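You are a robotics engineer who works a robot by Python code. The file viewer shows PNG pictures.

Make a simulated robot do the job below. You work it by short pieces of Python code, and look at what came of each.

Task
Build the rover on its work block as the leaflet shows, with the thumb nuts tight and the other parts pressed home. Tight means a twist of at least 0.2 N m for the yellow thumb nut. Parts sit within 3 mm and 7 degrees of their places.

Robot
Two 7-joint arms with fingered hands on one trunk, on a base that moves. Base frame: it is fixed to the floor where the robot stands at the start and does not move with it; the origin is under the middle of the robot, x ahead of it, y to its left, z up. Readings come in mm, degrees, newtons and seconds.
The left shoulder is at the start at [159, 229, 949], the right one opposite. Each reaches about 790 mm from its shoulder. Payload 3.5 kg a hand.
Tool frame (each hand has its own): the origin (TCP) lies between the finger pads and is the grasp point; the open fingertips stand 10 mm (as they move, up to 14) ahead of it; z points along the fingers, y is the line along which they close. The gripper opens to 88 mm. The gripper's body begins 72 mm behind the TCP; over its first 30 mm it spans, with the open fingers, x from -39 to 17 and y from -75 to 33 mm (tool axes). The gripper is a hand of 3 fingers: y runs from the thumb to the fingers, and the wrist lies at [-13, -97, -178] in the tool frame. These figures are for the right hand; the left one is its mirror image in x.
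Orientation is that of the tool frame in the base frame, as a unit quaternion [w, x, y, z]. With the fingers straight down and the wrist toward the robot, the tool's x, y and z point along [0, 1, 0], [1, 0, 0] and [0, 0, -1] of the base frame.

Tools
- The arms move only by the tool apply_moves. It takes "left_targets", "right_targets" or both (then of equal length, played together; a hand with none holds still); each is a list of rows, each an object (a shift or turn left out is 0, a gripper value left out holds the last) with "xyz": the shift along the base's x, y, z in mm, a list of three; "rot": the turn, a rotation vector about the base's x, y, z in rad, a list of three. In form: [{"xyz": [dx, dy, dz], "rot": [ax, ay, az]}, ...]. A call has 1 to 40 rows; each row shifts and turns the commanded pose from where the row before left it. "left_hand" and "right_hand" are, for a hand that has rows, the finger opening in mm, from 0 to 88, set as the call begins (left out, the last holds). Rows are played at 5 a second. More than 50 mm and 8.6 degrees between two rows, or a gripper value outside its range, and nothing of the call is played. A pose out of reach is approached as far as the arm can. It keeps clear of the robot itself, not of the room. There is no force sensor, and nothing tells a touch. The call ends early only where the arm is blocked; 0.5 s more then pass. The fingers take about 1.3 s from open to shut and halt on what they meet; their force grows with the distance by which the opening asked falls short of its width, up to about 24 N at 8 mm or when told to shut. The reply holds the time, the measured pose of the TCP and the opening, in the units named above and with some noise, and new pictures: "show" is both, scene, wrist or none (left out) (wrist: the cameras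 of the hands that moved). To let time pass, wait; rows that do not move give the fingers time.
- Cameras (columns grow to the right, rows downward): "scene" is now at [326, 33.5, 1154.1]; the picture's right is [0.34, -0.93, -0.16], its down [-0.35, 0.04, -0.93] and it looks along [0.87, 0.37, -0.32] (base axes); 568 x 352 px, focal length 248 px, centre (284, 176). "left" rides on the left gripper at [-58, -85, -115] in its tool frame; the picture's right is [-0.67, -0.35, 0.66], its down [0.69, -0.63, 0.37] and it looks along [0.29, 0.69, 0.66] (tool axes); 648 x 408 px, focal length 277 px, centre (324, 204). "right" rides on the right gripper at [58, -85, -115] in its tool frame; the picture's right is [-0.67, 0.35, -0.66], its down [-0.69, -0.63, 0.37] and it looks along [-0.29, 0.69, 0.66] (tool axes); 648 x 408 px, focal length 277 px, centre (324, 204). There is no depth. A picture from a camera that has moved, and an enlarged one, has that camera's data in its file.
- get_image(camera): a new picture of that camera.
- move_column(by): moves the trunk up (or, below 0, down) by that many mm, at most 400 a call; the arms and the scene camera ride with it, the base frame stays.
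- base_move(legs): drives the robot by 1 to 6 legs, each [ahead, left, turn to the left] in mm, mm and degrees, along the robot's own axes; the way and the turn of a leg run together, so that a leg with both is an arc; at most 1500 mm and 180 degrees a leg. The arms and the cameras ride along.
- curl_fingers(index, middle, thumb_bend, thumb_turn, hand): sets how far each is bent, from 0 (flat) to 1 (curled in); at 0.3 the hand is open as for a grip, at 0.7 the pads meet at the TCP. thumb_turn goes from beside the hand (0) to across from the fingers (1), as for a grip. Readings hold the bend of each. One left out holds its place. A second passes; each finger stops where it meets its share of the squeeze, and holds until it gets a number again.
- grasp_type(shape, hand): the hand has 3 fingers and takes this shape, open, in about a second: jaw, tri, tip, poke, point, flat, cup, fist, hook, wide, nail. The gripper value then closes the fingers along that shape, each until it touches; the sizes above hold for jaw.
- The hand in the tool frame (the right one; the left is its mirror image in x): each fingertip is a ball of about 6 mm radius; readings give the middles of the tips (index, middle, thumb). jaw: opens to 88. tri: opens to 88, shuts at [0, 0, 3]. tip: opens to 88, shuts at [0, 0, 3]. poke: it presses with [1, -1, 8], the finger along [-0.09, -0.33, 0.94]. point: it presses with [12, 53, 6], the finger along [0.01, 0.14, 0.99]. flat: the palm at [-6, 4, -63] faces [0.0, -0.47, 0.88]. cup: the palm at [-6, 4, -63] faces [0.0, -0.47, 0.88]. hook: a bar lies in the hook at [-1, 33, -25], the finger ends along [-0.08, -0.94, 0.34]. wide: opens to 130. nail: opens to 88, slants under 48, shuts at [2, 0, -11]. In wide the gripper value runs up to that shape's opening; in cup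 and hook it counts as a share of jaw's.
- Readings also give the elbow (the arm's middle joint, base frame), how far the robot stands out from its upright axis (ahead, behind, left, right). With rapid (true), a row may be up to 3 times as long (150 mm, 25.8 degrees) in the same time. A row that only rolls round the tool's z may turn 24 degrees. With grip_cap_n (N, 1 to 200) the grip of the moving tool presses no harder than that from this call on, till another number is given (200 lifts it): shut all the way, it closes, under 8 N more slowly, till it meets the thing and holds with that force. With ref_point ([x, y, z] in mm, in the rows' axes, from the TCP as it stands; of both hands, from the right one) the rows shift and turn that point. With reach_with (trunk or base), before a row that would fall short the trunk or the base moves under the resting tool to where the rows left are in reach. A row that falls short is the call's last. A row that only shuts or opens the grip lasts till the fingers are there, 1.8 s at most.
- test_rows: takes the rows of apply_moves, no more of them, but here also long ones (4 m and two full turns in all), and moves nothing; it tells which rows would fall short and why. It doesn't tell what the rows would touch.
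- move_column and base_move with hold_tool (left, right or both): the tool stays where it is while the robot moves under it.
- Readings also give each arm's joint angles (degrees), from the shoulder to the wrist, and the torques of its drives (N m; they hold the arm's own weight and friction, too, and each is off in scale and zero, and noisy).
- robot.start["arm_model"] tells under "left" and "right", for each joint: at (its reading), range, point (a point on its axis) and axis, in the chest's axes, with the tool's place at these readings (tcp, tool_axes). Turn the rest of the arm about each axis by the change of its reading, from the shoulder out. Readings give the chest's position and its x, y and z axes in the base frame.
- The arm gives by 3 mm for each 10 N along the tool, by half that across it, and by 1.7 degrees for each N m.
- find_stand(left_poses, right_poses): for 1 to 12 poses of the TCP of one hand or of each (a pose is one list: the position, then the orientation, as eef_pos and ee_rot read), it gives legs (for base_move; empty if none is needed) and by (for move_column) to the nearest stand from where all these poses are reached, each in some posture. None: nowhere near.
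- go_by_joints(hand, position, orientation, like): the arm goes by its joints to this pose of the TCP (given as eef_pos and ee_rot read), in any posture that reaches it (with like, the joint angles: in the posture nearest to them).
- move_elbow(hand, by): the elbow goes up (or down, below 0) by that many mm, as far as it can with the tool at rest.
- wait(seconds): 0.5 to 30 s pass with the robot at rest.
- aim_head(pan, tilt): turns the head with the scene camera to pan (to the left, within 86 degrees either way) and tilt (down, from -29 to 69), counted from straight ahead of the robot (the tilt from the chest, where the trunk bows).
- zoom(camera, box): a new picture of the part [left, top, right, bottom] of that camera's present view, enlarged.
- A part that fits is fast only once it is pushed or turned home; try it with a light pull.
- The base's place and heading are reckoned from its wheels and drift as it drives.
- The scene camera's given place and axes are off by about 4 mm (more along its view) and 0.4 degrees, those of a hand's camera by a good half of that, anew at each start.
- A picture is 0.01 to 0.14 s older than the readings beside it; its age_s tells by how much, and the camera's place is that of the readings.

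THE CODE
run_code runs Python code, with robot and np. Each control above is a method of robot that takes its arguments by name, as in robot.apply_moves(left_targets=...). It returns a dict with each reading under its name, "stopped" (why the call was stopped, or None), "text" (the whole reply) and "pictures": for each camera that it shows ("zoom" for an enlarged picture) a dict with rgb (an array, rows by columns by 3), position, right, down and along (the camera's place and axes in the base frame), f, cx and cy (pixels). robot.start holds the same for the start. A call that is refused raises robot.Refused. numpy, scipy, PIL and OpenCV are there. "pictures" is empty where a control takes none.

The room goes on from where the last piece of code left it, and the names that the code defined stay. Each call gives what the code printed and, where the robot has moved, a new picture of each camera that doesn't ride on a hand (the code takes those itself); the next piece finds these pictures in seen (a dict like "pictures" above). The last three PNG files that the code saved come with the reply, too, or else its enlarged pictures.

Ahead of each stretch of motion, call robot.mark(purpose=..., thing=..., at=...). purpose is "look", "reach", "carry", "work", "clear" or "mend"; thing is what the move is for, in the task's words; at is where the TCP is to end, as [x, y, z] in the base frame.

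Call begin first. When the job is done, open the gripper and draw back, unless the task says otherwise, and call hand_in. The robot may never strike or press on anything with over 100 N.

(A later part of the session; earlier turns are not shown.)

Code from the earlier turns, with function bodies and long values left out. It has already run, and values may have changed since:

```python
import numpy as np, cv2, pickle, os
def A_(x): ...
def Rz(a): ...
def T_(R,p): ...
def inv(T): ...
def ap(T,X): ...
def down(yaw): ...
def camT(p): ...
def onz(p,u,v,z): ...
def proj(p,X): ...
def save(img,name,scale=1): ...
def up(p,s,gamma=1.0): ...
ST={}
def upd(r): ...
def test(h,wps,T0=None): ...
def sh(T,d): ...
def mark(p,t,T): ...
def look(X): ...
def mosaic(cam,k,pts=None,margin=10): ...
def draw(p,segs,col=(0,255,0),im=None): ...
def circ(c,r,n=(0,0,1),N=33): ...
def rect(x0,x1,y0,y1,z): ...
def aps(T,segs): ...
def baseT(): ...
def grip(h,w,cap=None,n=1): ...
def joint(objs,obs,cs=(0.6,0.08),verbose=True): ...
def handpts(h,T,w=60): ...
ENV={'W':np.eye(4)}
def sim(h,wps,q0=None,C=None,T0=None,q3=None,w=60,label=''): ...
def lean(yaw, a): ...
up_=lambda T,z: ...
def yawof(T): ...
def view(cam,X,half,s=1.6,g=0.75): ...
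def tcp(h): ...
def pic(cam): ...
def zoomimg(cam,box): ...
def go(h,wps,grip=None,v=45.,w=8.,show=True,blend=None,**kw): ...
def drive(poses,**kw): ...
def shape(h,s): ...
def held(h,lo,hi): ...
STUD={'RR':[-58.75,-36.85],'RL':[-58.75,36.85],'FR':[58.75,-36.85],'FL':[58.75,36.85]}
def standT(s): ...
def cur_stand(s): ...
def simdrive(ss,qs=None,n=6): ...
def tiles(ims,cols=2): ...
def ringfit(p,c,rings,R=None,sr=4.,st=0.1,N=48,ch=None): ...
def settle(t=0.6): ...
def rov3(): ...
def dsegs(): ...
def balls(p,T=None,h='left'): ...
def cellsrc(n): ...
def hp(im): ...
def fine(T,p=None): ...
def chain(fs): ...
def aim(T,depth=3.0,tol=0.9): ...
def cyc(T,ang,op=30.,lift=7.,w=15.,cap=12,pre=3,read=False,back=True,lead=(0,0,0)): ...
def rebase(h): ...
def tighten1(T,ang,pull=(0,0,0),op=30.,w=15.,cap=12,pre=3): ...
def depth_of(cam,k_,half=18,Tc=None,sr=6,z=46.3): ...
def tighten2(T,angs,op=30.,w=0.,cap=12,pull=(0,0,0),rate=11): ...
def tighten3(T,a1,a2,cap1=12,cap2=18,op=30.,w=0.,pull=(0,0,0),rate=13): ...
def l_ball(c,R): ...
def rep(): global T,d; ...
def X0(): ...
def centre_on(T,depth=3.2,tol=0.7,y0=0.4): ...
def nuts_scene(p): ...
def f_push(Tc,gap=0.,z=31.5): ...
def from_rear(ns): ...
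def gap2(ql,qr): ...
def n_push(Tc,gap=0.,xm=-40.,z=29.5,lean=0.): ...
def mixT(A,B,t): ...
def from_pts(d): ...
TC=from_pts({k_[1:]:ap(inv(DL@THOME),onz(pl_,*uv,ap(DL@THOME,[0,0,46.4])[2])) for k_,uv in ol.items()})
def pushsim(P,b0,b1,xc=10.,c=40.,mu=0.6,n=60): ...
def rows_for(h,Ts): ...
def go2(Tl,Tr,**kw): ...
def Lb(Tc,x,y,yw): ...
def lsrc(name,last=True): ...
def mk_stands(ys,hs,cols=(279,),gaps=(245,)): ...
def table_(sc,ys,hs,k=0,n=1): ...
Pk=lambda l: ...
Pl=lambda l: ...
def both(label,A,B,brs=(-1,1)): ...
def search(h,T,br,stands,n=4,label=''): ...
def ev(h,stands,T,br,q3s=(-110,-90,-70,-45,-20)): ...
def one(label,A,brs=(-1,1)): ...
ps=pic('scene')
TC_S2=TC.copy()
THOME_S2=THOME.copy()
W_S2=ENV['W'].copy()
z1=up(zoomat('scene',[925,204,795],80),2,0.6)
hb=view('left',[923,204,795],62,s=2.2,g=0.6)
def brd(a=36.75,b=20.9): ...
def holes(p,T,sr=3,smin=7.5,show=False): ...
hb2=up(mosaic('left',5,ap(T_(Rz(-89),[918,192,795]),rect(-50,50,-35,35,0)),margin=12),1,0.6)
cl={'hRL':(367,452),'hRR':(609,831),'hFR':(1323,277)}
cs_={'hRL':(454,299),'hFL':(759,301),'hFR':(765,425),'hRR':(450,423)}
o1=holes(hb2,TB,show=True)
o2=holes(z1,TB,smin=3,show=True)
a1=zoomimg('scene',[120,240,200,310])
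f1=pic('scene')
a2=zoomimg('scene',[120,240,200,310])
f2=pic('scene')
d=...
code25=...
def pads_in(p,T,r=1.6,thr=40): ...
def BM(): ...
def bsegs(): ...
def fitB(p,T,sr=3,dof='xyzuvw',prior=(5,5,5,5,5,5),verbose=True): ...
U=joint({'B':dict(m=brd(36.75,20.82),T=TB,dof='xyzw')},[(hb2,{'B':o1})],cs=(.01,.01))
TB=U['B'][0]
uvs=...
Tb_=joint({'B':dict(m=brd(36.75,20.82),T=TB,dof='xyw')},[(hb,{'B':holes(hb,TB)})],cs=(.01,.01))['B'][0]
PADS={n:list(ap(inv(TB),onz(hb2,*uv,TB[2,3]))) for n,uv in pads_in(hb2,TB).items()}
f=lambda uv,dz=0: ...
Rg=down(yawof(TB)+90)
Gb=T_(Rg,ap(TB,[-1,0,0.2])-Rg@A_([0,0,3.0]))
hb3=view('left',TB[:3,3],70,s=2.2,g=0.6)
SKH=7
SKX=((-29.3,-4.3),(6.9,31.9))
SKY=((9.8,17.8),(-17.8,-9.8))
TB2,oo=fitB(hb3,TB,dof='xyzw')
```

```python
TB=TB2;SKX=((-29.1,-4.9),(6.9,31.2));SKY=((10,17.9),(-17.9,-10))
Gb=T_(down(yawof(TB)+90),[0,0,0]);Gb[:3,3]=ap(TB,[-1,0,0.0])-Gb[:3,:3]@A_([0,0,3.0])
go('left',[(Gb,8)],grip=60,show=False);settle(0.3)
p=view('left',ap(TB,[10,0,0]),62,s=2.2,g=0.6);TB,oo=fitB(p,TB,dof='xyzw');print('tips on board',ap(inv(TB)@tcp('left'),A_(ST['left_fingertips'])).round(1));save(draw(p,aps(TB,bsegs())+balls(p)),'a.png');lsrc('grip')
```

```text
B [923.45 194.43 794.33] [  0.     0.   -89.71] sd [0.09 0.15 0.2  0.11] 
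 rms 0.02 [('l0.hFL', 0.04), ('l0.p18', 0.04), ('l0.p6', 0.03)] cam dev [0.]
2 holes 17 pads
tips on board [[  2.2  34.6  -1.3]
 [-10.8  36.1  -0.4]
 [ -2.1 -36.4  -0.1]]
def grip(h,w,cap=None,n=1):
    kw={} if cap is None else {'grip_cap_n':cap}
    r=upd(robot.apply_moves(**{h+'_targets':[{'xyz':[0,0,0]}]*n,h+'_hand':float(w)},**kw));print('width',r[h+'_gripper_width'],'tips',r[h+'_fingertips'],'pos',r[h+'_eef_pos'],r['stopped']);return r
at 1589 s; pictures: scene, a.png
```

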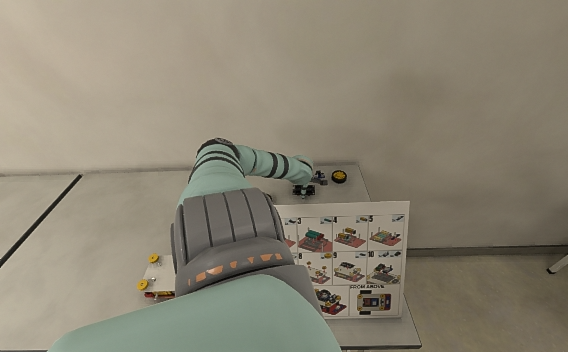

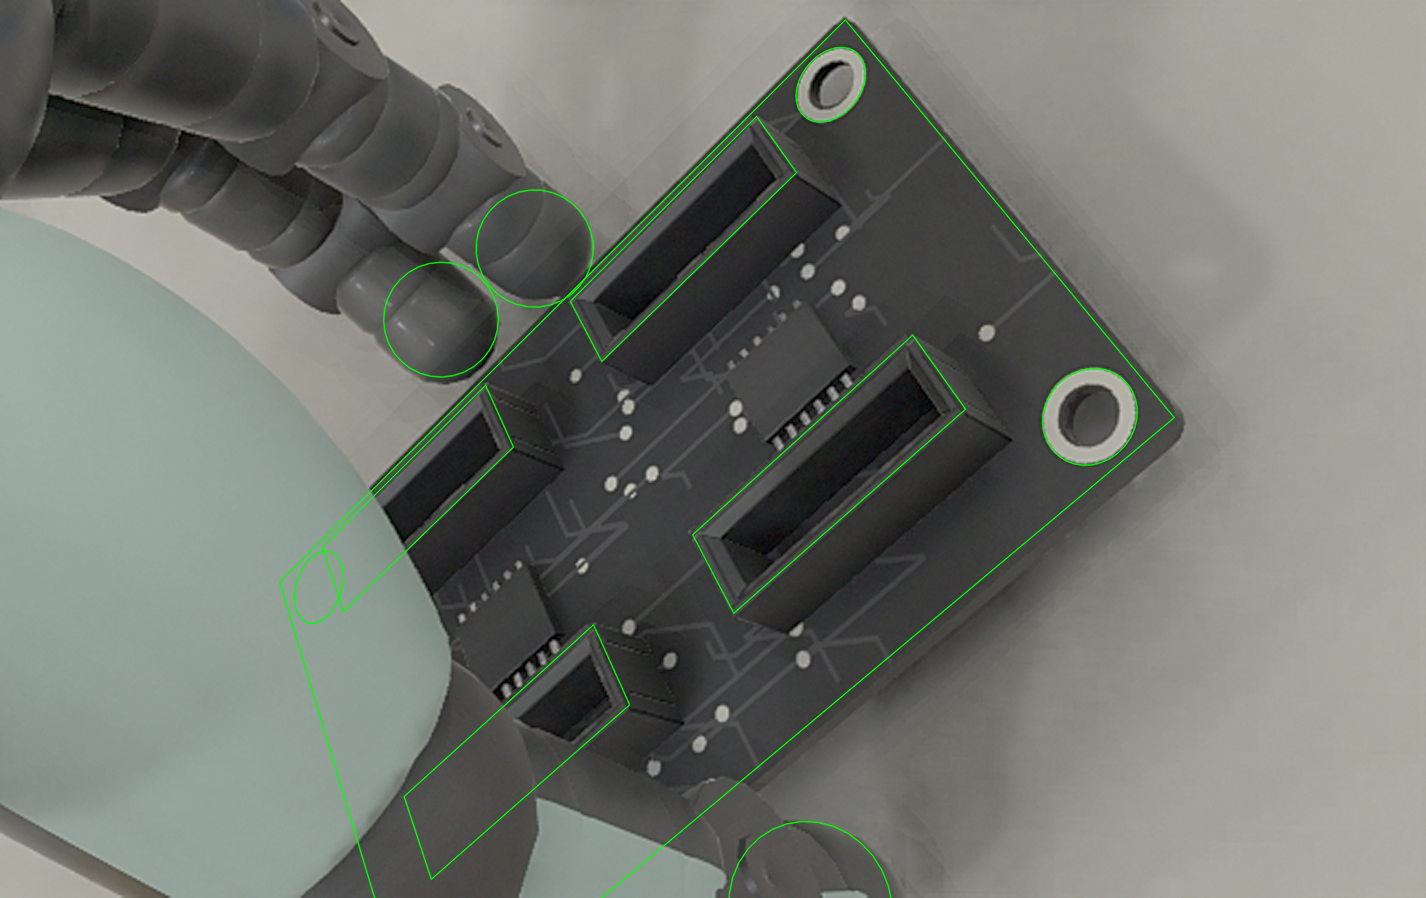

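```python
grip('left',43,8,n=4);held('left',46,54)
mark('carry','main board',ap(TC,[-1,0,46]))
go('left',[(up_(Gb,6),3),(up_(Gb,22),8)],show=False);settle(0.3);held('left',46,54)
IB=inv(Gb)@TB;p=view('left',ap(tcp('left')@IB,[10,0,0]),62,s=2.2,g=0.6);T1,oo=fitB(p,tcp('left')@IB);IB=inv(tcp('left'))@T1
print('tips on board',ap(inv(IB),A_(ST['left_fingertips'])).round(1));save(draw(p,aps(T1,bsegs())+balls(p)),'a.png')
```

```text
width 47.9 tips [[-5.1, 29.8, 2.9], [9.2, 29.8, 3.7], [-0.1, -30.3, 3.4]] pos [923.6, 195.6, 795.2] None
B [922.9  194.27 816.64] [  0.06  -1.06 -89.32] sd [0.11 0.2  0.26 0.3  0.3  0.16] 
 rms 0.03 [('l0.hFL', 0.04), ('l0.p0', 0.04), ('l0.p1', 0.04)] cam dev [0.]
2 holes 15 pads
tips on board [[  3.2  30.5  -0.5]
 [-11.2  30.6  -1. ]
 [ -2.2 -29.6  -0.8]]
at 1592 s; pictures: scene, a.png
```

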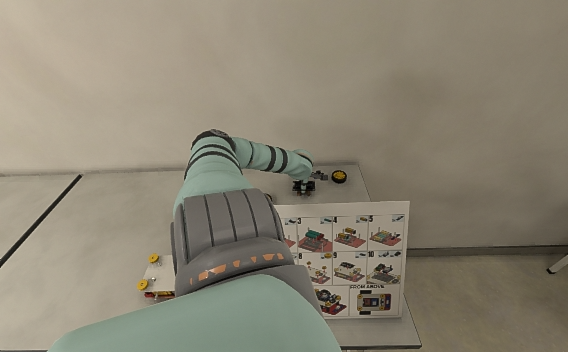

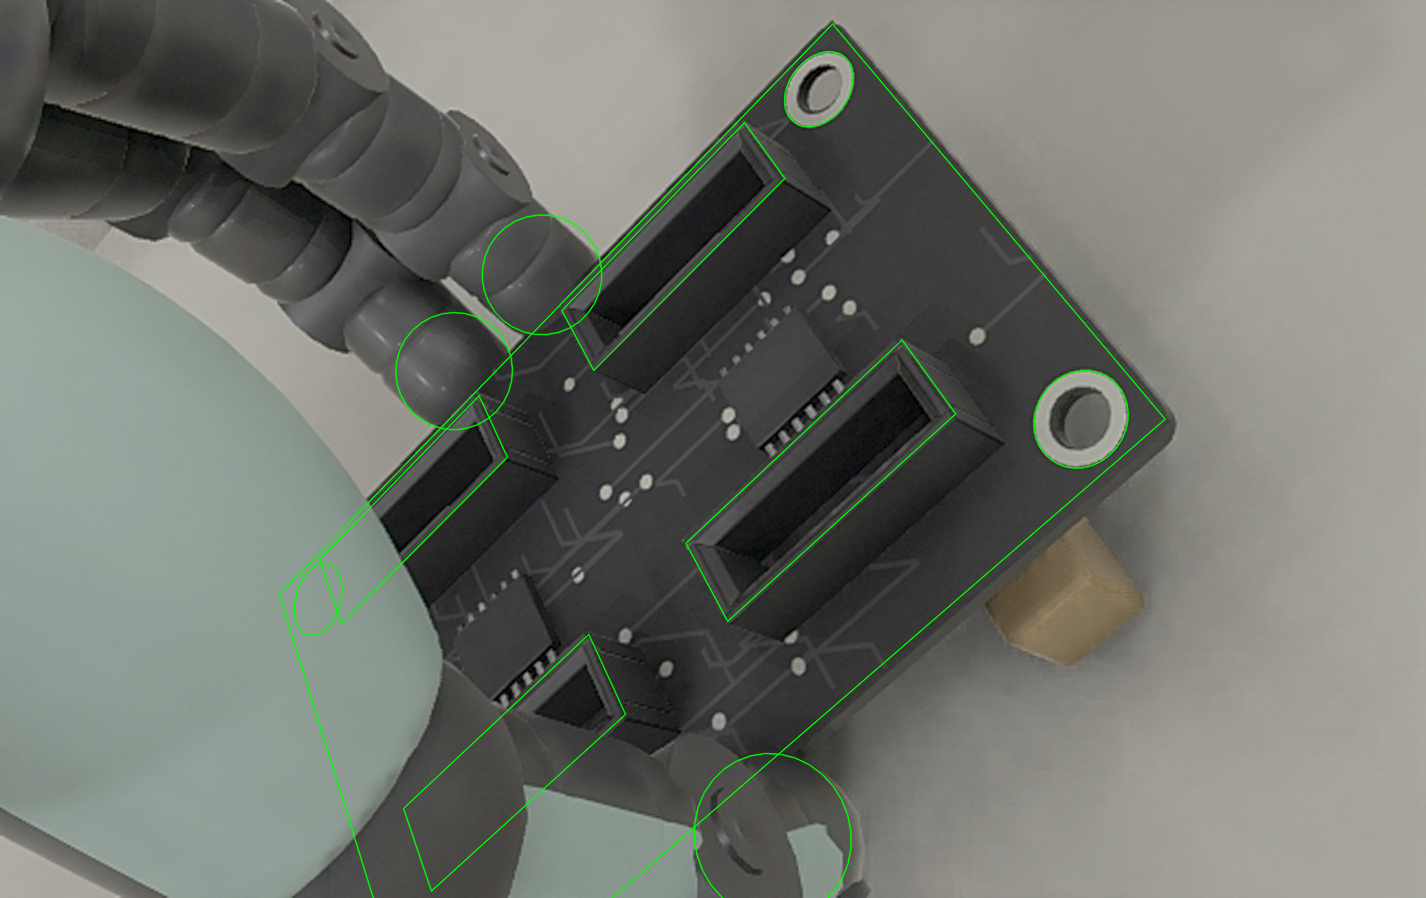

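```python
TB_S2=T_(Rz(-88.81),[925.9,202.9,793.8]);Wd=T_(Rz(yawof(TB)),TB[:3,3])@inv(TB_S2);Wd[2,3]=0;ENV['W']=Wd@W_S2;TC=Wd@TC_S2;THOME=Wd@THOME_S2;print(TC[:3,3],yawof(TC))
T0_=tcp('left');Tc1=sh(T0_,[-15,10,45]);q=sim('left',[Tc1],w=50)
SQ=(171.5,212.2,-10);Cq=simdrive([SQ],{'left':q})
TBp=lambda dz:TC@T_(np.eye(3),[-1.15,0,41.2+dz])
Tv=standT(SQ)@inv(baseT())@Tc1;Hv=TBp(45)@inv(IB)
via=T_(down(35),[590,690,905]);q2=sim('left',[via,Hv,TBp(2)@inv(IB)],q0=q,C=Cq,w=50)
for q3 in (-45,-70): sim('left',[via,Hv,TBp(2)@inv(IB)],q0=q,C=Cq,w=50,q3=q3,label=q3)
```

```text
[559.06 548.82 809.69] -86.36182217037394
 q [-16.  88. -20.  88.  54. -51. 109.] err 0 margin 50(j1) leaf/wall/table [101. 113. 113.] elbow [ 677.  400. 1219.]
left leaf/wall/table [ 86. 108. 113.] tcp path [[909.0, 206.0], [818.0, 567.0], [563.0, 837.0]] z 864.0
right leaf/wall/table [165. 410. 452.] tcp path [[185.0, -331.0], [448.0, -255.0], [641.0, -61.0]] z 1236.0
gaps [246, 246, 246, 246, 246, 246, 246]
 q [-14.  95. -20. 112.  48. -57. 111.] err 0 margin 32(j4) leaf/wall/table [192. 402. 126.] elbow [ 291.  739. 1252.]
 q [-12.  85. -20. 129.  40. -60.  91.] err 0 margin 15(j4) leaf/wall/table [124. 413. 147.] elbow [ 280.  739. 1202.]
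 q [-13.  73. -20. 123.  35. -60.  83.] err 0 margin 21(j4) leaf/wall/table [111. 439. 104.] elbow [ 261.  728. 1144.]
-45 q [  6. 102. -45. 114.  45. -52. 119.] err 0 margin 30(j4) leaf/wall/table [192. 402. 126.] elbow [ 314.  732. 1281.]
-45 q [  6.  96. -45. 130.  32. -54. 105.] err 0 margin 14(j4) leaf/wall/table [124. 413. 147.] elbow [ 317.  733. 1249.]
-45 q [  3.  87. -45. 124.  27. -54. 103.] err 0 margin 20(j4) leaf/wall/table [111. 439. 104.] elbow [ 312.  733. 1203.]
-70 q [ 28. 104. -70. 114.  42. -50. 124.] err 0 margin 30(j4) leaf/wall/table [192. 402. 126.] elbow [ 326.  726. 1294.]
-70 q [ 28.  99. -70. 131.  27. -53. 113.] err 0 margin 13(j4) leaf/wall/table [124. 413. 147.] elbow [ 337.  726. 1271.]
-70 q [ 24.  92. -70. 125.  21. -53. 115.] err 0 margin 19(j4) leaf/wall/table [111. 439. 104.] elbow [ 344.  725. 1233.]
at 1592 s; pictures: none, as the robot has not moved
```

```python
go('left',[(Tc1,15)],show=False);held('left',46,54);r=drive([SQ]);held('left',46,54)
t=test('left',[via,Hv]);assert 'every row' in t['text']
go('left',[(via,35),(Hv,30)],w=7);held('left',46,54);look(ap(TC,[0,0,40]));settle(0.2);rebase('left')
p=view('left',ap(tcp('left')@IB,[18,0,-20]),95,s=2.2,g=0.7);T1,oo=fitB(p,tcp('left')@IB);IB=inv(tcp('left'))@T1
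print('tips on board',ap(inv(IB),A_(ST['left_fingertips'])).round(1));save(draw(p,aps(T1,bsegs())+aps(TC,dsegs())),'a.png');ph=p
ps=view('scene',ap(TC,[0,0,45]),120,s=2.2,g=0.8);save(draw(ps,aps(T1,bsegs())+aps(TC,dsegs())),'b.png')
```

```text
t 1596.9 base [166.9, 210.3, -7.3] chest [155.7, 213.3, 1241.9] trunk [-318.0, 136.0] stopped None []
took 3.1000000000001364 stands out [546.0, 261.0, 744.0, 549.0]
every row is in reach
left fingertips at the last pose, as now bent (base frame): [[589.0, 549.0, 895.0], [588.0, 563.0, 895.0], [529.0, 550.0, 895.0]]
left at [559.  551.4 898.1] e [-1.7 -1.7 -1. ] [-0.  -0.2  0.1] w 42.1 q [ -6.  82. -24. 128.  41. -62.  89.] elb [ 271.  739. 1186.] t 1600.1
Traceback (most recent call last):
  File "code561", line 3, in <module>
    go('left',[(via,35),(Hv,30)],w=7);held('left',46,54);look(ap(TC,[0,0,40]));settle(0.2);rebase('left')
                                      ~~~~^^^^^^^^^^^^^^
  File "code105", line 12, in held
    if not lo<w<hi: raise RuntimeError('grip lost? width %.1f'%w)
                    ^^^^^^^^^^^^^^^^^^^^^^^^^^^^^^^^^^^^^^^^^^^^^
RuntimeError: grip lost? width 42.1
at 1600 s; pictures: scene
```

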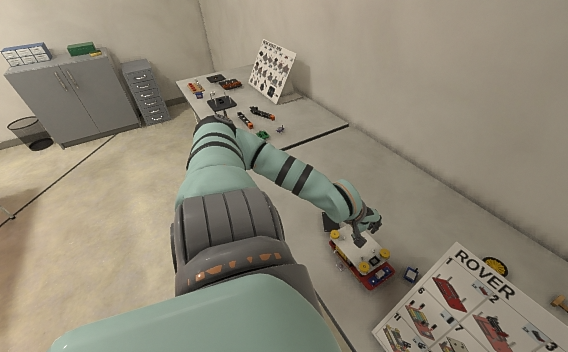

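```python
print(ST['left_fingertips']);z=up(zoomimg('scene',[290,185,430,290]),2.2,0.8);save(z['rgb'],'a.png');save(up(pic('left'),2,0.8)['rgb'],'b.png')
```

```text
[[-4.0, 27.0, 3.8], [8.6, 27.6, 4.3], [-0.3, -28.0, 2.4]]
at 1600 s; pictures: a.png, b.png
```

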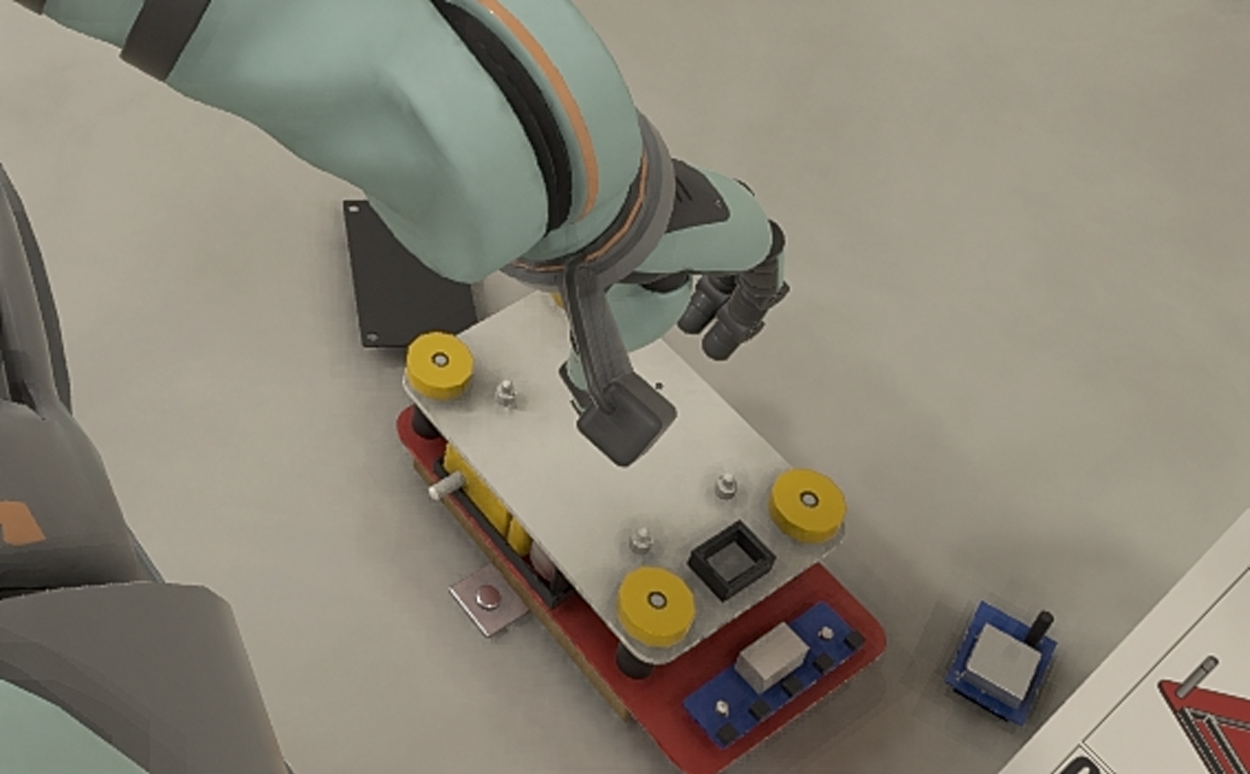

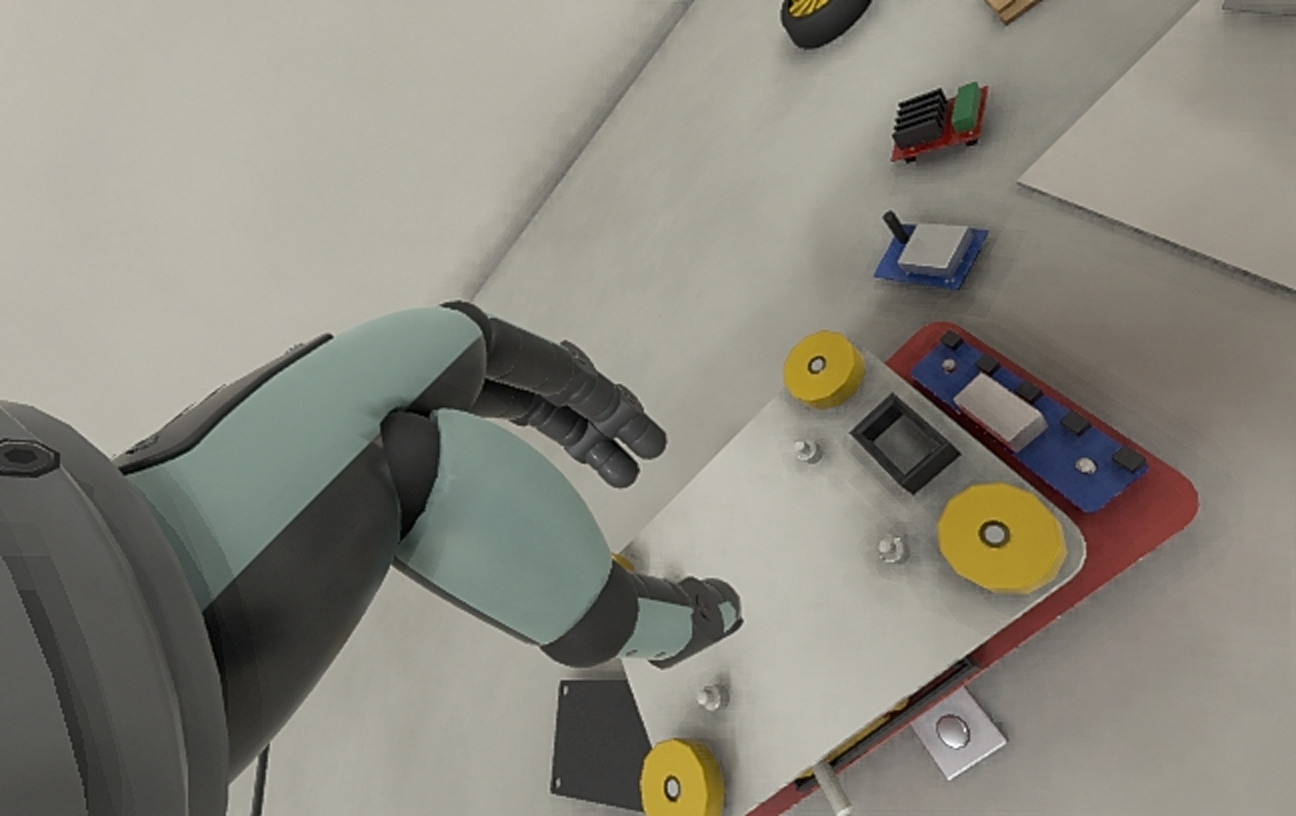

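```python
for n in range(213,258):
    s=cellsrc(n);ls=[l[:260] for l in s.split('\n') if any(k in l for k in("grip(","shape(","mark(","grip="))]
    if ls: print(n,'\n    '.join(ls)[:520])
```

```text
213 to_stand(SD,'left',up_(Tg,110),grip=114);settle();print(ST['left_fingertips'])
215 def dk_grip(Td,z=-3.8): 
    Tg=dk_grip(TD);go('left',[up_(Tg,45),(up_(Tg,14),14)],v=30,blend=0);armcheck('left');settle()
216 grip('left',0,12);settle(0.8);r=grip('left',0,12)
217 mark('carry','deck',W_(TC_ref@T_(np.eye(3),[0,0,34])))
229     mark('carry','deck',Tq)
235 def dk_grip(Td,zs=(-4.6,-5.6,-6.0)):
    Tg,G,ang=dk_grip(TD);print(Tg[:3,3],ang,G)
236 mark('mend','deck',Tg)
    go('left',W,v=32,w=6,grip=113,blend=0,grip_cap_n=20);armcheck('left');settle();print(ST['left_fingertips'])
238 Tg,G,ang=dk_grip(TD2);print(Tg[:3,3])
    grip('left',0,5);print([ap(inv(TD2)@tcp('left'),t_).round(1) for t_ in ST['left_fingertips']],force('left',tq0),ST['t'])
242 mark('carry','deck',Tq)
246 Tq=dk_at(0);mark('carry','deck',Tq)
249 mark('work','deck',dk_pose(-15,0));tq0=tq('left')
251 mark('clear','deck',up_(tcp('left'),60));grip('left',113,20);settle()
at 1600 s; pictures: none, as the robot has not moved
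```

```python
for n in (216,217,218,219,220,235,238,239,240,241,242): print('--',n,cellsrc(n)[8:640])
```

```text
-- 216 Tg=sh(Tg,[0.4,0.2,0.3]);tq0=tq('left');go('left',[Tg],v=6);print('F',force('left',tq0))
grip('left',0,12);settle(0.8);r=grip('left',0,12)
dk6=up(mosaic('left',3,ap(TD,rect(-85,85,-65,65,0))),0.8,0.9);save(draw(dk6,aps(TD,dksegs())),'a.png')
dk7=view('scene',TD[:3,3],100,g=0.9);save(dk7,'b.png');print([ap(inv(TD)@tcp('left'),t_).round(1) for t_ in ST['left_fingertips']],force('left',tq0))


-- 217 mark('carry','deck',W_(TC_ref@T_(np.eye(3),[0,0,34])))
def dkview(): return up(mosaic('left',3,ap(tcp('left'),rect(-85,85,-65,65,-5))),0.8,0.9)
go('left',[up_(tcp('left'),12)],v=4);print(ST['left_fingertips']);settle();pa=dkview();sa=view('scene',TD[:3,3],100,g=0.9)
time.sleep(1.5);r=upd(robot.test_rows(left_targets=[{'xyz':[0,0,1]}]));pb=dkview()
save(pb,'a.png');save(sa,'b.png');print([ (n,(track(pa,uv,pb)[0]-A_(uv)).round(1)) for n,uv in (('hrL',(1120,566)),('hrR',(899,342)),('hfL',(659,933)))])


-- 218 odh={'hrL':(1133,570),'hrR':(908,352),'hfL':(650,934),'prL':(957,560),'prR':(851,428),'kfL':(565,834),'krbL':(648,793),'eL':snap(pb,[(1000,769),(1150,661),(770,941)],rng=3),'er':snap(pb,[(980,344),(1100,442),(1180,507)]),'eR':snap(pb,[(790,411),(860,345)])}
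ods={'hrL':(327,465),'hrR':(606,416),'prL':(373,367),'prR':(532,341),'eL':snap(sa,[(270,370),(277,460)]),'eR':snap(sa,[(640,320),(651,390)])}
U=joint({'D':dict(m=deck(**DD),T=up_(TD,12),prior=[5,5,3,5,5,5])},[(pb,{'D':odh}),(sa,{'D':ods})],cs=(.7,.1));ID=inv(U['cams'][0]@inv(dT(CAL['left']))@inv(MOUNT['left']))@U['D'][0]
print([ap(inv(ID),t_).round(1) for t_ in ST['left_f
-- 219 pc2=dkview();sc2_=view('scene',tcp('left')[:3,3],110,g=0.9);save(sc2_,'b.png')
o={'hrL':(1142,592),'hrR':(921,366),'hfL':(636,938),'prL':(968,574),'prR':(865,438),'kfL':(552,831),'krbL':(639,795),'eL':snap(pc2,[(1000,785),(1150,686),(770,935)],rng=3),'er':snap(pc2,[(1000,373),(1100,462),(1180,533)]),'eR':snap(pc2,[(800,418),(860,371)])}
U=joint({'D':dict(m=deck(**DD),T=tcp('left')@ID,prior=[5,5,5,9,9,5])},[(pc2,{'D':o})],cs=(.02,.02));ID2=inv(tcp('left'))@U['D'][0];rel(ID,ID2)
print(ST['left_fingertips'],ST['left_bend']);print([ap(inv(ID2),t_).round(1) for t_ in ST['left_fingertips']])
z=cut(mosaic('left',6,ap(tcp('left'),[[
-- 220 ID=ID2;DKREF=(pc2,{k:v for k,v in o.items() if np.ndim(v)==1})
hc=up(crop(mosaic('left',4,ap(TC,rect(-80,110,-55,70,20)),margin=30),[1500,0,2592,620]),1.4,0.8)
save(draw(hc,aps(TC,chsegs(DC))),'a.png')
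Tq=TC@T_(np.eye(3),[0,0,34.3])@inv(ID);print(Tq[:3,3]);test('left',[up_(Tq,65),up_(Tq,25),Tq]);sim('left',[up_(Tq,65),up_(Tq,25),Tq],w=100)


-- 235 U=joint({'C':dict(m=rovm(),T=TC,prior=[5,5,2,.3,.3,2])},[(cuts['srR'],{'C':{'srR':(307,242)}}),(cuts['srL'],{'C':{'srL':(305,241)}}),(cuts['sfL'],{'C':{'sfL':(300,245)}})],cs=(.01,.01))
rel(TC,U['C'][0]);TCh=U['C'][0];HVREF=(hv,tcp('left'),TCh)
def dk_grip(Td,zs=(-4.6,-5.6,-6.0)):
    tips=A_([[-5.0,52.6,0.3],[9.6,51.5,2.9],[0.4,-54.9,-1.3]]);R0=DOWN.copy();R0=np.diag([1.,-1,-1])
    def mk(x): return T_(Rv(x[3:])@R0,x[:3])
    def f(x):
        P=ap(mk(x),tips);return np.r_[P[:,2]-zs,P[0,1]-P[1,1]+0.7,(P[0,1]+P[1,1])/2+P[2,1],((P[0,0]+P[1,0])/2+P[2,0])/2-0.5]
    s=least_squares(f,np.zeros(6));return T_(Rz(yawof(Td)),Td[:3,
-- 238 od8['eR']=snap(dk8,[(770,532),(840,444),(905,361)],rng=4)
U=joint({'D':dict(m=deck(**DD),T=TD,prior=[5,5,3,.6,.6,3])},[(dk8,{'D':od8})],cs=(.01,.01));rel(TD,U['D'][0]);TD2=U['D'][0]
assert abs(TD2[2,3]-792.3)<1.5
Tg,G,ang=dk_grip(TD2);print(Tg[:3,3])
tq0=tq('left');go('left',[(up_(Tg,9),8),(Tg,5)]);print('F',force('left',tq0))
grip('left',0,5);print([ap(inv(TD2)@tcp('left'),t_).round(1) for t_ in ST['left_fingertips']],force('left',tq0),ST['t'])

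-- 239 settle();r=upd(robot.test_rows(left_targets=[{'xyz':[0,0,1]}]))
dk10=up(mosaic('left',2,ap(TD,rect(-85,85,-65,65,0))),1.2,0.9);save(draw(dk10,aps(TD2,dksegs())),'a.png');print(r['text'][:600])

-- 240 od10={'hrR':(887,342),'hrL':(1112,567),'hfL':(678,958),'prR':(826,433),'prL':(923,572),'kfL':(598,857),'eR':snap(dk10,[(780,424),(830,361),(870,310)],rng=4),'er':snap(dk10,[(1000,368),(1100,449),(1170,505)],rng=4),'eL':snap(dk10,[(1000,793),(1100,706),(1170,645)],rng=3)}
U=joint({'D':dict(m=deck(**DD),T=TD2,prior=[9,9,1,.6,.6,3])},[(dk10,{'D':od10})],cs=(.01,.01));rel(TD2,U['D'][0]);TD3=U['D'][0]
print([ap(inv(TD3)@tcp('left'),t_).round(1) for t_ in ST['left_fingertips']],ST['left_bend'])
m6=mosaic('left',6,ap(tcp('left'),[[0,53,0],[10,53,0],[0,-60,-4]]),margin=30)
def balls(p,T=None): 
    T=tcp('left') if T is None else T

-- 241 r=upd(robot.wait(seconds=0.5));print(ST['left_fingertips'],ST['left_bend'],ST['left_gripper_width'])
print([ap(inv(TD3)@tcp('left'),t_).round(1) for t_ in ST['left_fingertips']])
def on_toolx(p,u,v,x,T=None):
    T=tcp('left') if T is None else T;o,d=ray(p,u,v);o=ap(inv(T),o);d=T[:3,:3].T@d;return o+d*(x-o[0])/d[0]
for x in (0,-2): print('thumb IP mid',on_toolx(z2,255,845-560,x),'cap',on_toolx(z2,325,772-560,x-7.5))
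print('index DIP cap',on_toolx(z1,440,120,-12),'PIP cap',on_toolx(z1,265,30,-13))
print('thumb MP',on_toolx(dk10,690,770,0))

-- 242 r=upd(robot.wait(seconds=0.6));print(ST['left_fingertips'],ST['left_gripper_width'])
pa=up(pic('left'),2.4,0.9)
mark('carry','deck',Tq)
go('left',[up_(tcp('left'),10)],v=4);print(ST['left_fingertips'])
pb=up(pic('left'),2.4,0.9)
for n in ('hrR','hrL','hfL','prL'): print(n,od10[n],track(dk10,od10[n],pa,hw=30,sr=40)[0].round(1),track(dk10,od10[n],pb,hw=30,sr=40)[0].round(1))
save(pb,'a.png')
at 1600 s; pictures: none, as the robot has not moved
```

```python
rebase('left');hf=up(pic('left'),2,0.8)
zt=778.5+9.2
for p_,uvs in ((z,[(353,209),(372,339),(343,200),(362,348),(472,285),(477,318)]),(hf,[(565,690),(557,784),(559,680),(551,794),(625,681),(640,809)])): print([onz(p_,*uv,zt).round(1)[:2].tolist() for uv in uvs])
hn=up(mosaic('left',3,ap(TC,rect(-80,100,-55,55,40)),margin=10),1,0.8)
def reg_nuts(p,T,sr=8,ks=('RL','RR','FL','FR'),dof='xyzw',verbose=True,extra=None):
    M=rov3();o={}
    for k_ in ks:
        M['n'+k_]=STUD[k_]+[46.4];X=ap(T,M['n'+k_]);uv=proj(p,X)
        if not(20<uv[0]<p['rgb'].shape[1]-20 and 20<uv[1]<p['rgb'].shape[0]-20): continue
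        c,s=ringfit(p,X,[(3.3,0,1)],sr=sr);ring=np.clip(proj(p,c+A_(circ([0,0,0],6.5,N=24))).astype(int),0,[p['rgb'].shape[1]-1,p['rgb'].shape[0]-1]);col=p['rgb'][ring[:,1],ring[:,0]].astype(float)
        if ((col[:,0]-col[:,2])>45).mean()>0.7 and s>2.5: o['n'+k_]=tuple(proj(p,c))
    if extra: o.update(extra)
    if verbose: print(list(o))
    return joint({'C':dict(m=M,T=T,dof=dof,prior=[20,20,1.5,.5,.5,5])},[(p,{'C':o})],cs=(.01,.01),verbose=verbose)['C'][0],o
Th,oh=reg_nuts(hn,TC,14);Ts,os_=reg_nuts(z,TC,14);print(TC[:3,3],yawof(TC))
save(draw(z,aps(Ts,dsegs())),'a.png');save(cv2.resize(draw(hn,aps(Th,dsegs())),(1296,816)),'b.png')
```

```text
[[553.3, 735.2], [521.4, 669.1], [552.0, 742.0], [515.0, 667.1], [577.0, 673.3], [568.6, 657.3]]
[[591.7, 715.8], [553.6, 734.9], [598.6, 718.9], [551.2, 740.5], [575.9, 673.3], [524.9, 684.9]]
['nRR', 'nFL', 'nFR']
C [551.89 553.61 808.97] [  0.01   0.01 -85.01] sd [0.2  0.21 0.45 0.15] 
 rms 0.04 [('l0.nFL', 0.06), ('l0.nRR', 0.02), ('l0.nFR', 0.01)] cam dev [0.]
['nRR', 'nFL', 'nFR']
C [551.   553.88 810.04] [  0.01   0.01 -85.01] sd [0.6  0.86 1.37 0.32] 
 rms 0.15 [('s0.nRR', 0.17), ('s0.nFL', 0.16), ('s0.nFR', 0.12)] cam dev [0.]
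[559.06 548.82 809.69] -86.36182217037394
at 1600 s; pictures: a.png, b.png
```

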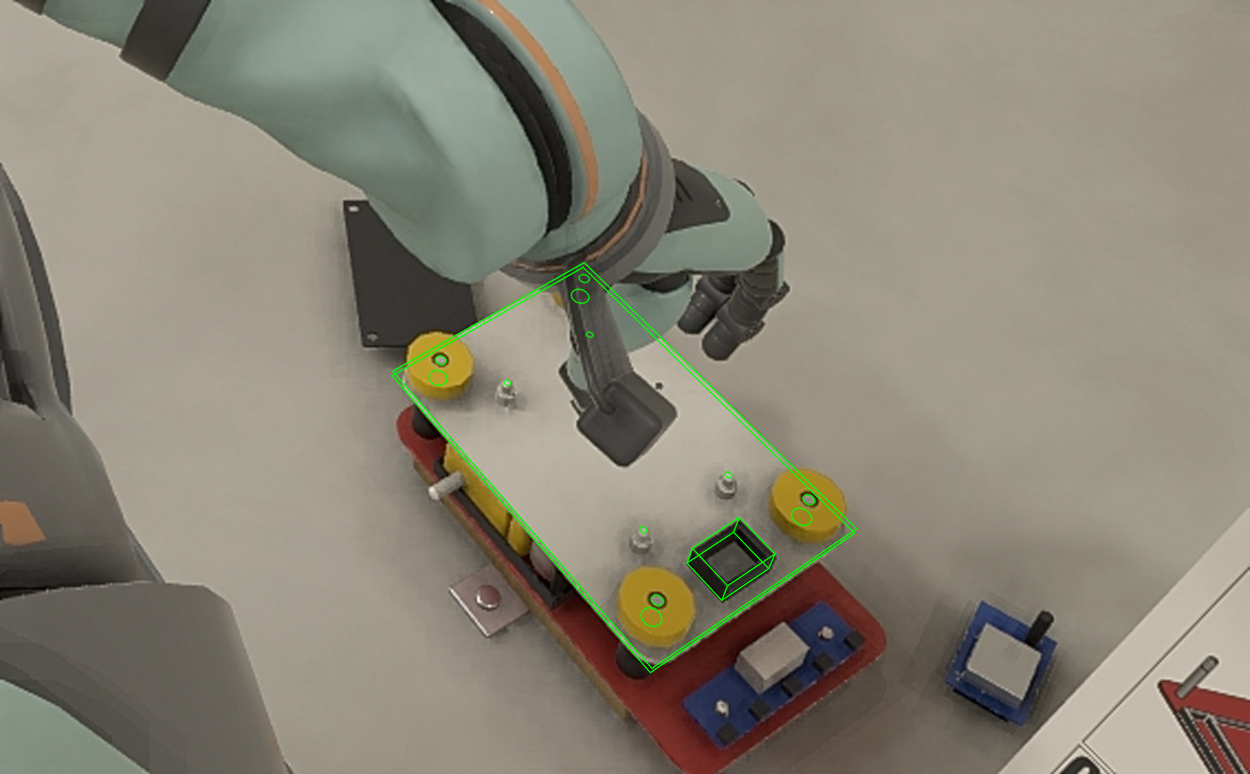

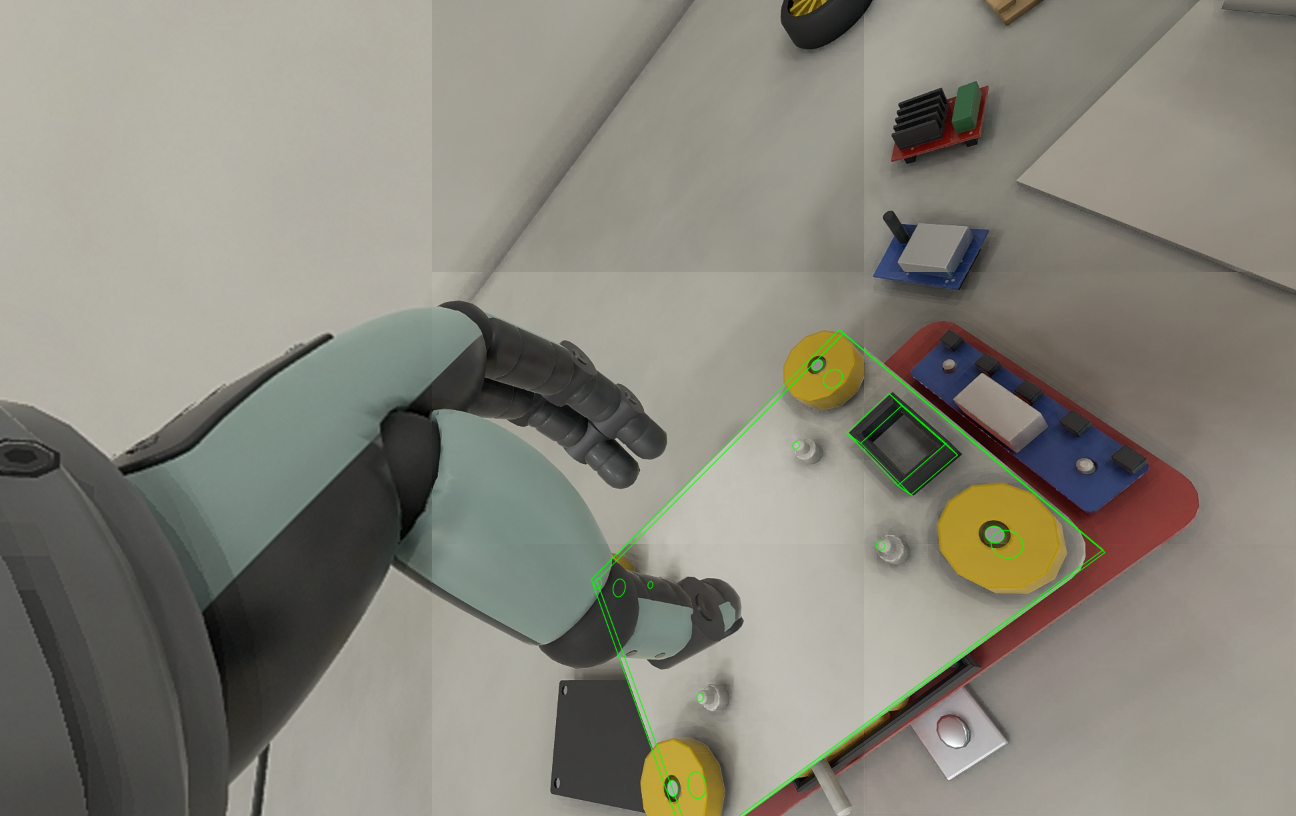

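```python
Wd=T_(Rz(yawof(Ts)),(Ts[:3,3]+Th[:3,3])/2)@inv(TC_S2);Wd[2,3]=0;ENV['W']=Wd@W_S2;TC=Wd@TC_S2;THOME=Wd@THOME_S2
def flip_path(c,ua,foot,zt=778.5,xp=30.,l0=55.,yaw2=0.):
    u=Rz(ua)[:,0];R=xp+41.5;P0=A_(c)+xp*u;out=[];ez=A_([0,0,1.]);top=np.r_[foot,zt+R+1.5];bt=lambda yw,l,P:T_(lean(yw,l),P-lean(yw,l)@A_([0,0,2.7]))
    for ph in np.arange(0,91,7.5):
        s=ph/90;P=P0+(top-P0)*A_([s*s*(3-2*s)]*2+[0]);P[2]=P0[2]+(top[2]-P0[2])*np.sin(np.radians(ph))+6*np.sin(np.radians(2*ph))+(3 if 0<ph<90 else 0);out.append(bt(ua-90+yaw2*s,l0-ph,P))
    u=Rz(ua+yaw2)[:,0]
    for ph in (97,105,113,122,132,143,154,164,172):
        P=np.r_[foot,zt+1.2]+R*(np.cos(np.radians(ph))*u+np.sin(np.radians(ph))*ez);l=max(l0-ph,np.interp(ph,[113,132,172],[-58,-58,-44]));out.append(bt(ua-90+yaw2,l,P))
    return out
cB=A_([556.5,692.5,787.]);FP=flip_path(cB,64,[636,834]);print(FP[0][:3,2].round(2),FP[0][:3,0].round(2))
ys=[330,390,450,510,570];hs=[-40,-25,-10,5,20];stands=mk_stands(ys,hs)
Pl0=TC@T_(np.eye(3),[-13,0,47])@T_(down(90),[0,0,0])
for br in (-1,):
    sc=[ev('left',stands,T,br)[0] for T in (FP[0],FP[12],FP[15],FP[-1],T_(down(-26),[623,808,790]),Pl0)]
    for s_ in sc: table_(s_,ys,hs)
print([round(min(p_[2]-r_ for p_,r_ in handpts('left',T,51) if r_>9.5)-778.5) for T in FP])
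```

```text
[-0.36 -0.74 -0.57] [ 0.25  0.52 -0.82]
        -40  -25  -10    5   20
  330:   32   35   17    .    .
  390:   55   39   37    .    .
  450:   55   37   35   30    .
  510:   55   37   35   38    .
  570:   54   39   39   42    .
        -40  -25  -10    5   20
  330:   21   41   47   58   68
  390:   31   34   40   51   66
  450:   24   28   35   47   62
  510:   20   25   33   46   57
  570:   17   23   33   46   52
        -40  -25  -10    5   20
  330:   34   35   41   51   64
  390:   28   31   37   48   60
  450:   24   28   35   46   57
  510:   22   27   36   47   50
  570:   22   29   38   50   41
        -40  -25  -10    5   20
  330:   37   38   44   54   65
  390:   31   34   40   50   59
  450:   28   32   39   49   55
  510:   26   31   40   50   47
  570:   27   34   43   54   38
        -40  -25  -10    5   20
  330:   32   38   53   54   17
  390:   17   41   62   66   42
  450:    9   47   55   68   53
  510:   25   42   50   63   56
  570:   33   38   48   61   50
        -40  -25  -10    5   20
  330:    4    8   16   27   39
  390:    3    9   18   28   40
  450:    4   12   22   33   44
  510:    9   18   28   39   35
  570:   15   25   36   38   24
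[12, 30, 45, 59, 72, 83, 93, 99, 103, 105, 105, 102, 95, 90, 79, 58, 53, 46, 44, 41, 36, 28]
at 1600 s; pictures: none, as the robot has not moved
```

```python
SF=cur_stand((163,455,1));print(SF);FP=flip_path(cB,64,[636,834],l0=52)
Hf=sh(FP[0],A_([0,0,45])-FP[0][:3,2]*25);Cf=simdrive([SF])
Tv=standT(SF)@inv(baseT())@tcp('left');q=sim('left',[Hf,FP[0],FP[6],FP[12],FP[15],FP[-1]],C=Cf,w=50)
mark('mend','main board (it slipped from the grip and lies upside down)',FP[0]);shape('left','tip');r=drive([SF])
look([560,660,800]);settle(0.2)
ps=view('scene',[556,640,800],150,s=2.2,g=0.7);Ts,os_=reg_nuts(ps,TC,18);save(draw(ps,aps(Ts,dsegs())),'a.png');print(tcp('left')[:3,3],ST['left_fingertips'])
```

```text
(151.6078510279069, 461.5054325011511, 2.154996361818986)
left leaf/wall/table [121. 433. 147.] tcp path [[553.0, 551.0], [521.0, 708.0], [476.0, 861.0]] z 898.0
right leaf/wall/table [163. 357. 412.] tcp path [[649.0, -38.0], [666.0, 129.0], [668.0, 297.0]] z 1236.0
gaps [251, 247, 245, 244, 244, 245, 247]
 q [ 23.  45. -24.  65. 137. -78.  -8.] err 0 margin 22(j4) leaf/wall/table [346. 377.  73.] elbow [ 286.  901. 1042.]
 q [ 23.  37. -24.  53. 135. -77. -17.] err 0 margin 28(j5) leaf/wall/table [339. 382.  13.] elbow [ 294.  868. 1018.]
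 q [ 18.  51. -24.  93.  80. -59.   8.] err 0 margin 42(j5) leaf/wall/table [351. 364.  35.] elbow [ 256.  926. 1055.]
 q [ 13.  42. -24. 101.  22. -63.  17.] err 0 margin 43(j4) leaf/wall/table [357. 343.  92.] elbow [ 240.  896. 1018.]
 q [  7.  28. -24. 101. -13. -63.  15.] err 0 margin 42(j4) leaf/wall/table [298. 351.  57.] elbow [209. 833. 970.]
 q [  5.  24. -24.  97.  -5. -60.  15.] err 0 margin 45(j4) leaf/wall/table [286. 369.  27.] elbow [202. 815. 961.]
tip [[0.1, 48.9, 2.6], [7.9, -3.0, -36.4], [0.1, -50.1, 1.2]]
t 1603.3 base [152.9, 451.6, 2.9] chest [139.2, 455.5, 1242.8] trunk [-318.0, 137.0] stopped None []
took 2.2999999999999545 stands out [545.0, 263.0, 611.0, 547.0]
['nRL', 'nRR', 'nFR']
C [551.52 553.27 810.4 ] [  0.     0.   -84.96] sd [0.25 0.69 1.23 0.18] 
 rms 0.12 [('s0.nRL', 0.15), ('s0.nFR', 0.11), ('s0.nRR', 0.09)] cam dev [0.]
[476.17 857.12 897.56] [[0.1, 48.9, 2.6], [7.4, -2.3, -40.5], [0.1, -49.8, 0.7]]
at 1605 s; pictures: scene, a.png
```

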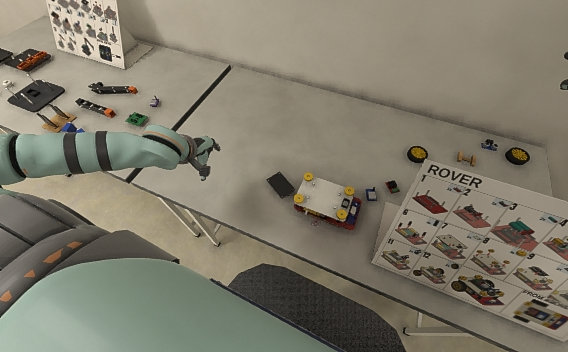

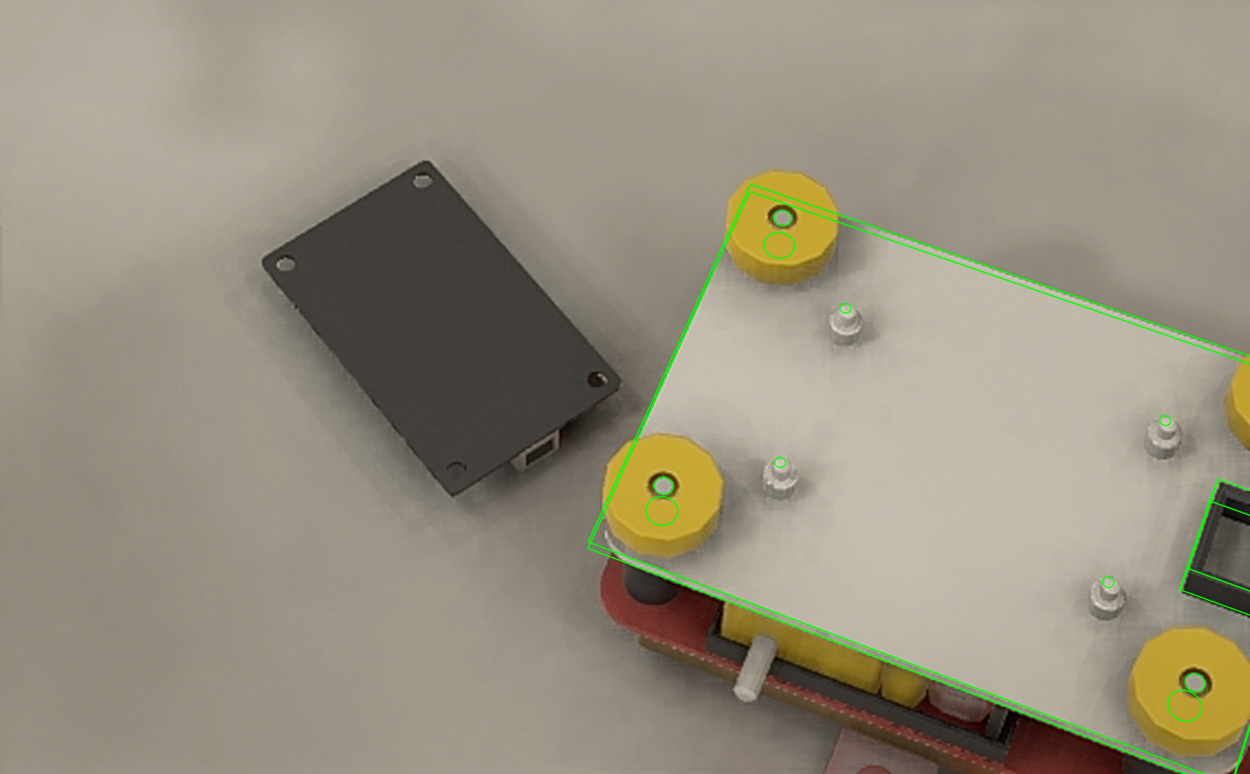

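```python
Wd=T_(Rz(yawof(Ts)),np.r_[Ts[:2,3],0])@inv(T_(Rz(yawof(TC_S2)),np.r_[TC_S2[:2,3],0]));ENV['W']=Wd@W_S2;TC=Wd@TC_S2;THOME=Wd@THOME_S2
def bk(L=41.5,Wd=25.4): 
    """the main board's back; x toward its front end, z out of the back"""
    return {'h1':[36.75,20.82,0],'h2':[36.75,-20.82,0],'h3':[-36.75,-20.82,0],'h4':[-36.75,20.82,0]}
osb={'h1':(286,263),'h2':(423,180),'h3':(597,379),'h4':(456,470)}
TU=joint({'B':dict(m=bk(),T=T_(Rz(64),[556.5,692.5,787.7]),prior=[9,9,1,1,1,9])},[(ps,{'B':osb})],cs=(.01,.01))['B'][0];psU=ps
FP=flip_path(TU[:3,3]-A_([0,0,0.8]),yawof(TU),[636,834],l0=52);Hf=sh(FP[0],A_([0,0,22])-FP[0][:3,2]*8)
t=test('left',[up_(Hf,40),Hf,FP[0],FP[6],FP[12],FP[15],FP[-1]])
go('left',[up_(Hf,35),(Hf,15)],grip=63,grip_cap_n=200,v=35,w=8.4);settle(0.3);rebase('left');print(ST['left_fingertips'])
hu=view('left',ap(TU,[5,0,0]),75,s=2.2,g=0.7);save(draw(hu,aps(TU,[A_(rect(-41.5,41.5,-25.4,25.4,0))]+[A_(circ(x,2.4)) for x in bk().values()])+balls(hu)),'a.png')
```

```text
B [557.71 692.1  787.88] [-0.22  0.79 64.18] sd [0.56 0.41 0.99 0.77 0.6  0.35] 
 rms 0.32 [('s0.h3', 0.41), ('s0.h1', 0.3), ('s0.h4', 0.3)] cam dev [0.]
every row is in reach
left fingertips at the last pose, as now bent (base frame): [[648.0, 749.0, 791.0], [591.0, 751.0, 826.0], [559.0, 792.0, 791.0]]
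left at [574.3 727.3 815.7] e [-0.5  1.7  0.1] [-0.2  0.   0.3] w 64.6 q [ 25.  45. -34.  60. 144. -72. -18.] elb [ 292.  894. 1049.] t 1607.9
[[-0.8, 37.2, 4.0], [6.9, -3.1, -38.8], [0.1, -37.6, 3.1]]
at 1608 s; pictures: scene, a.png
```

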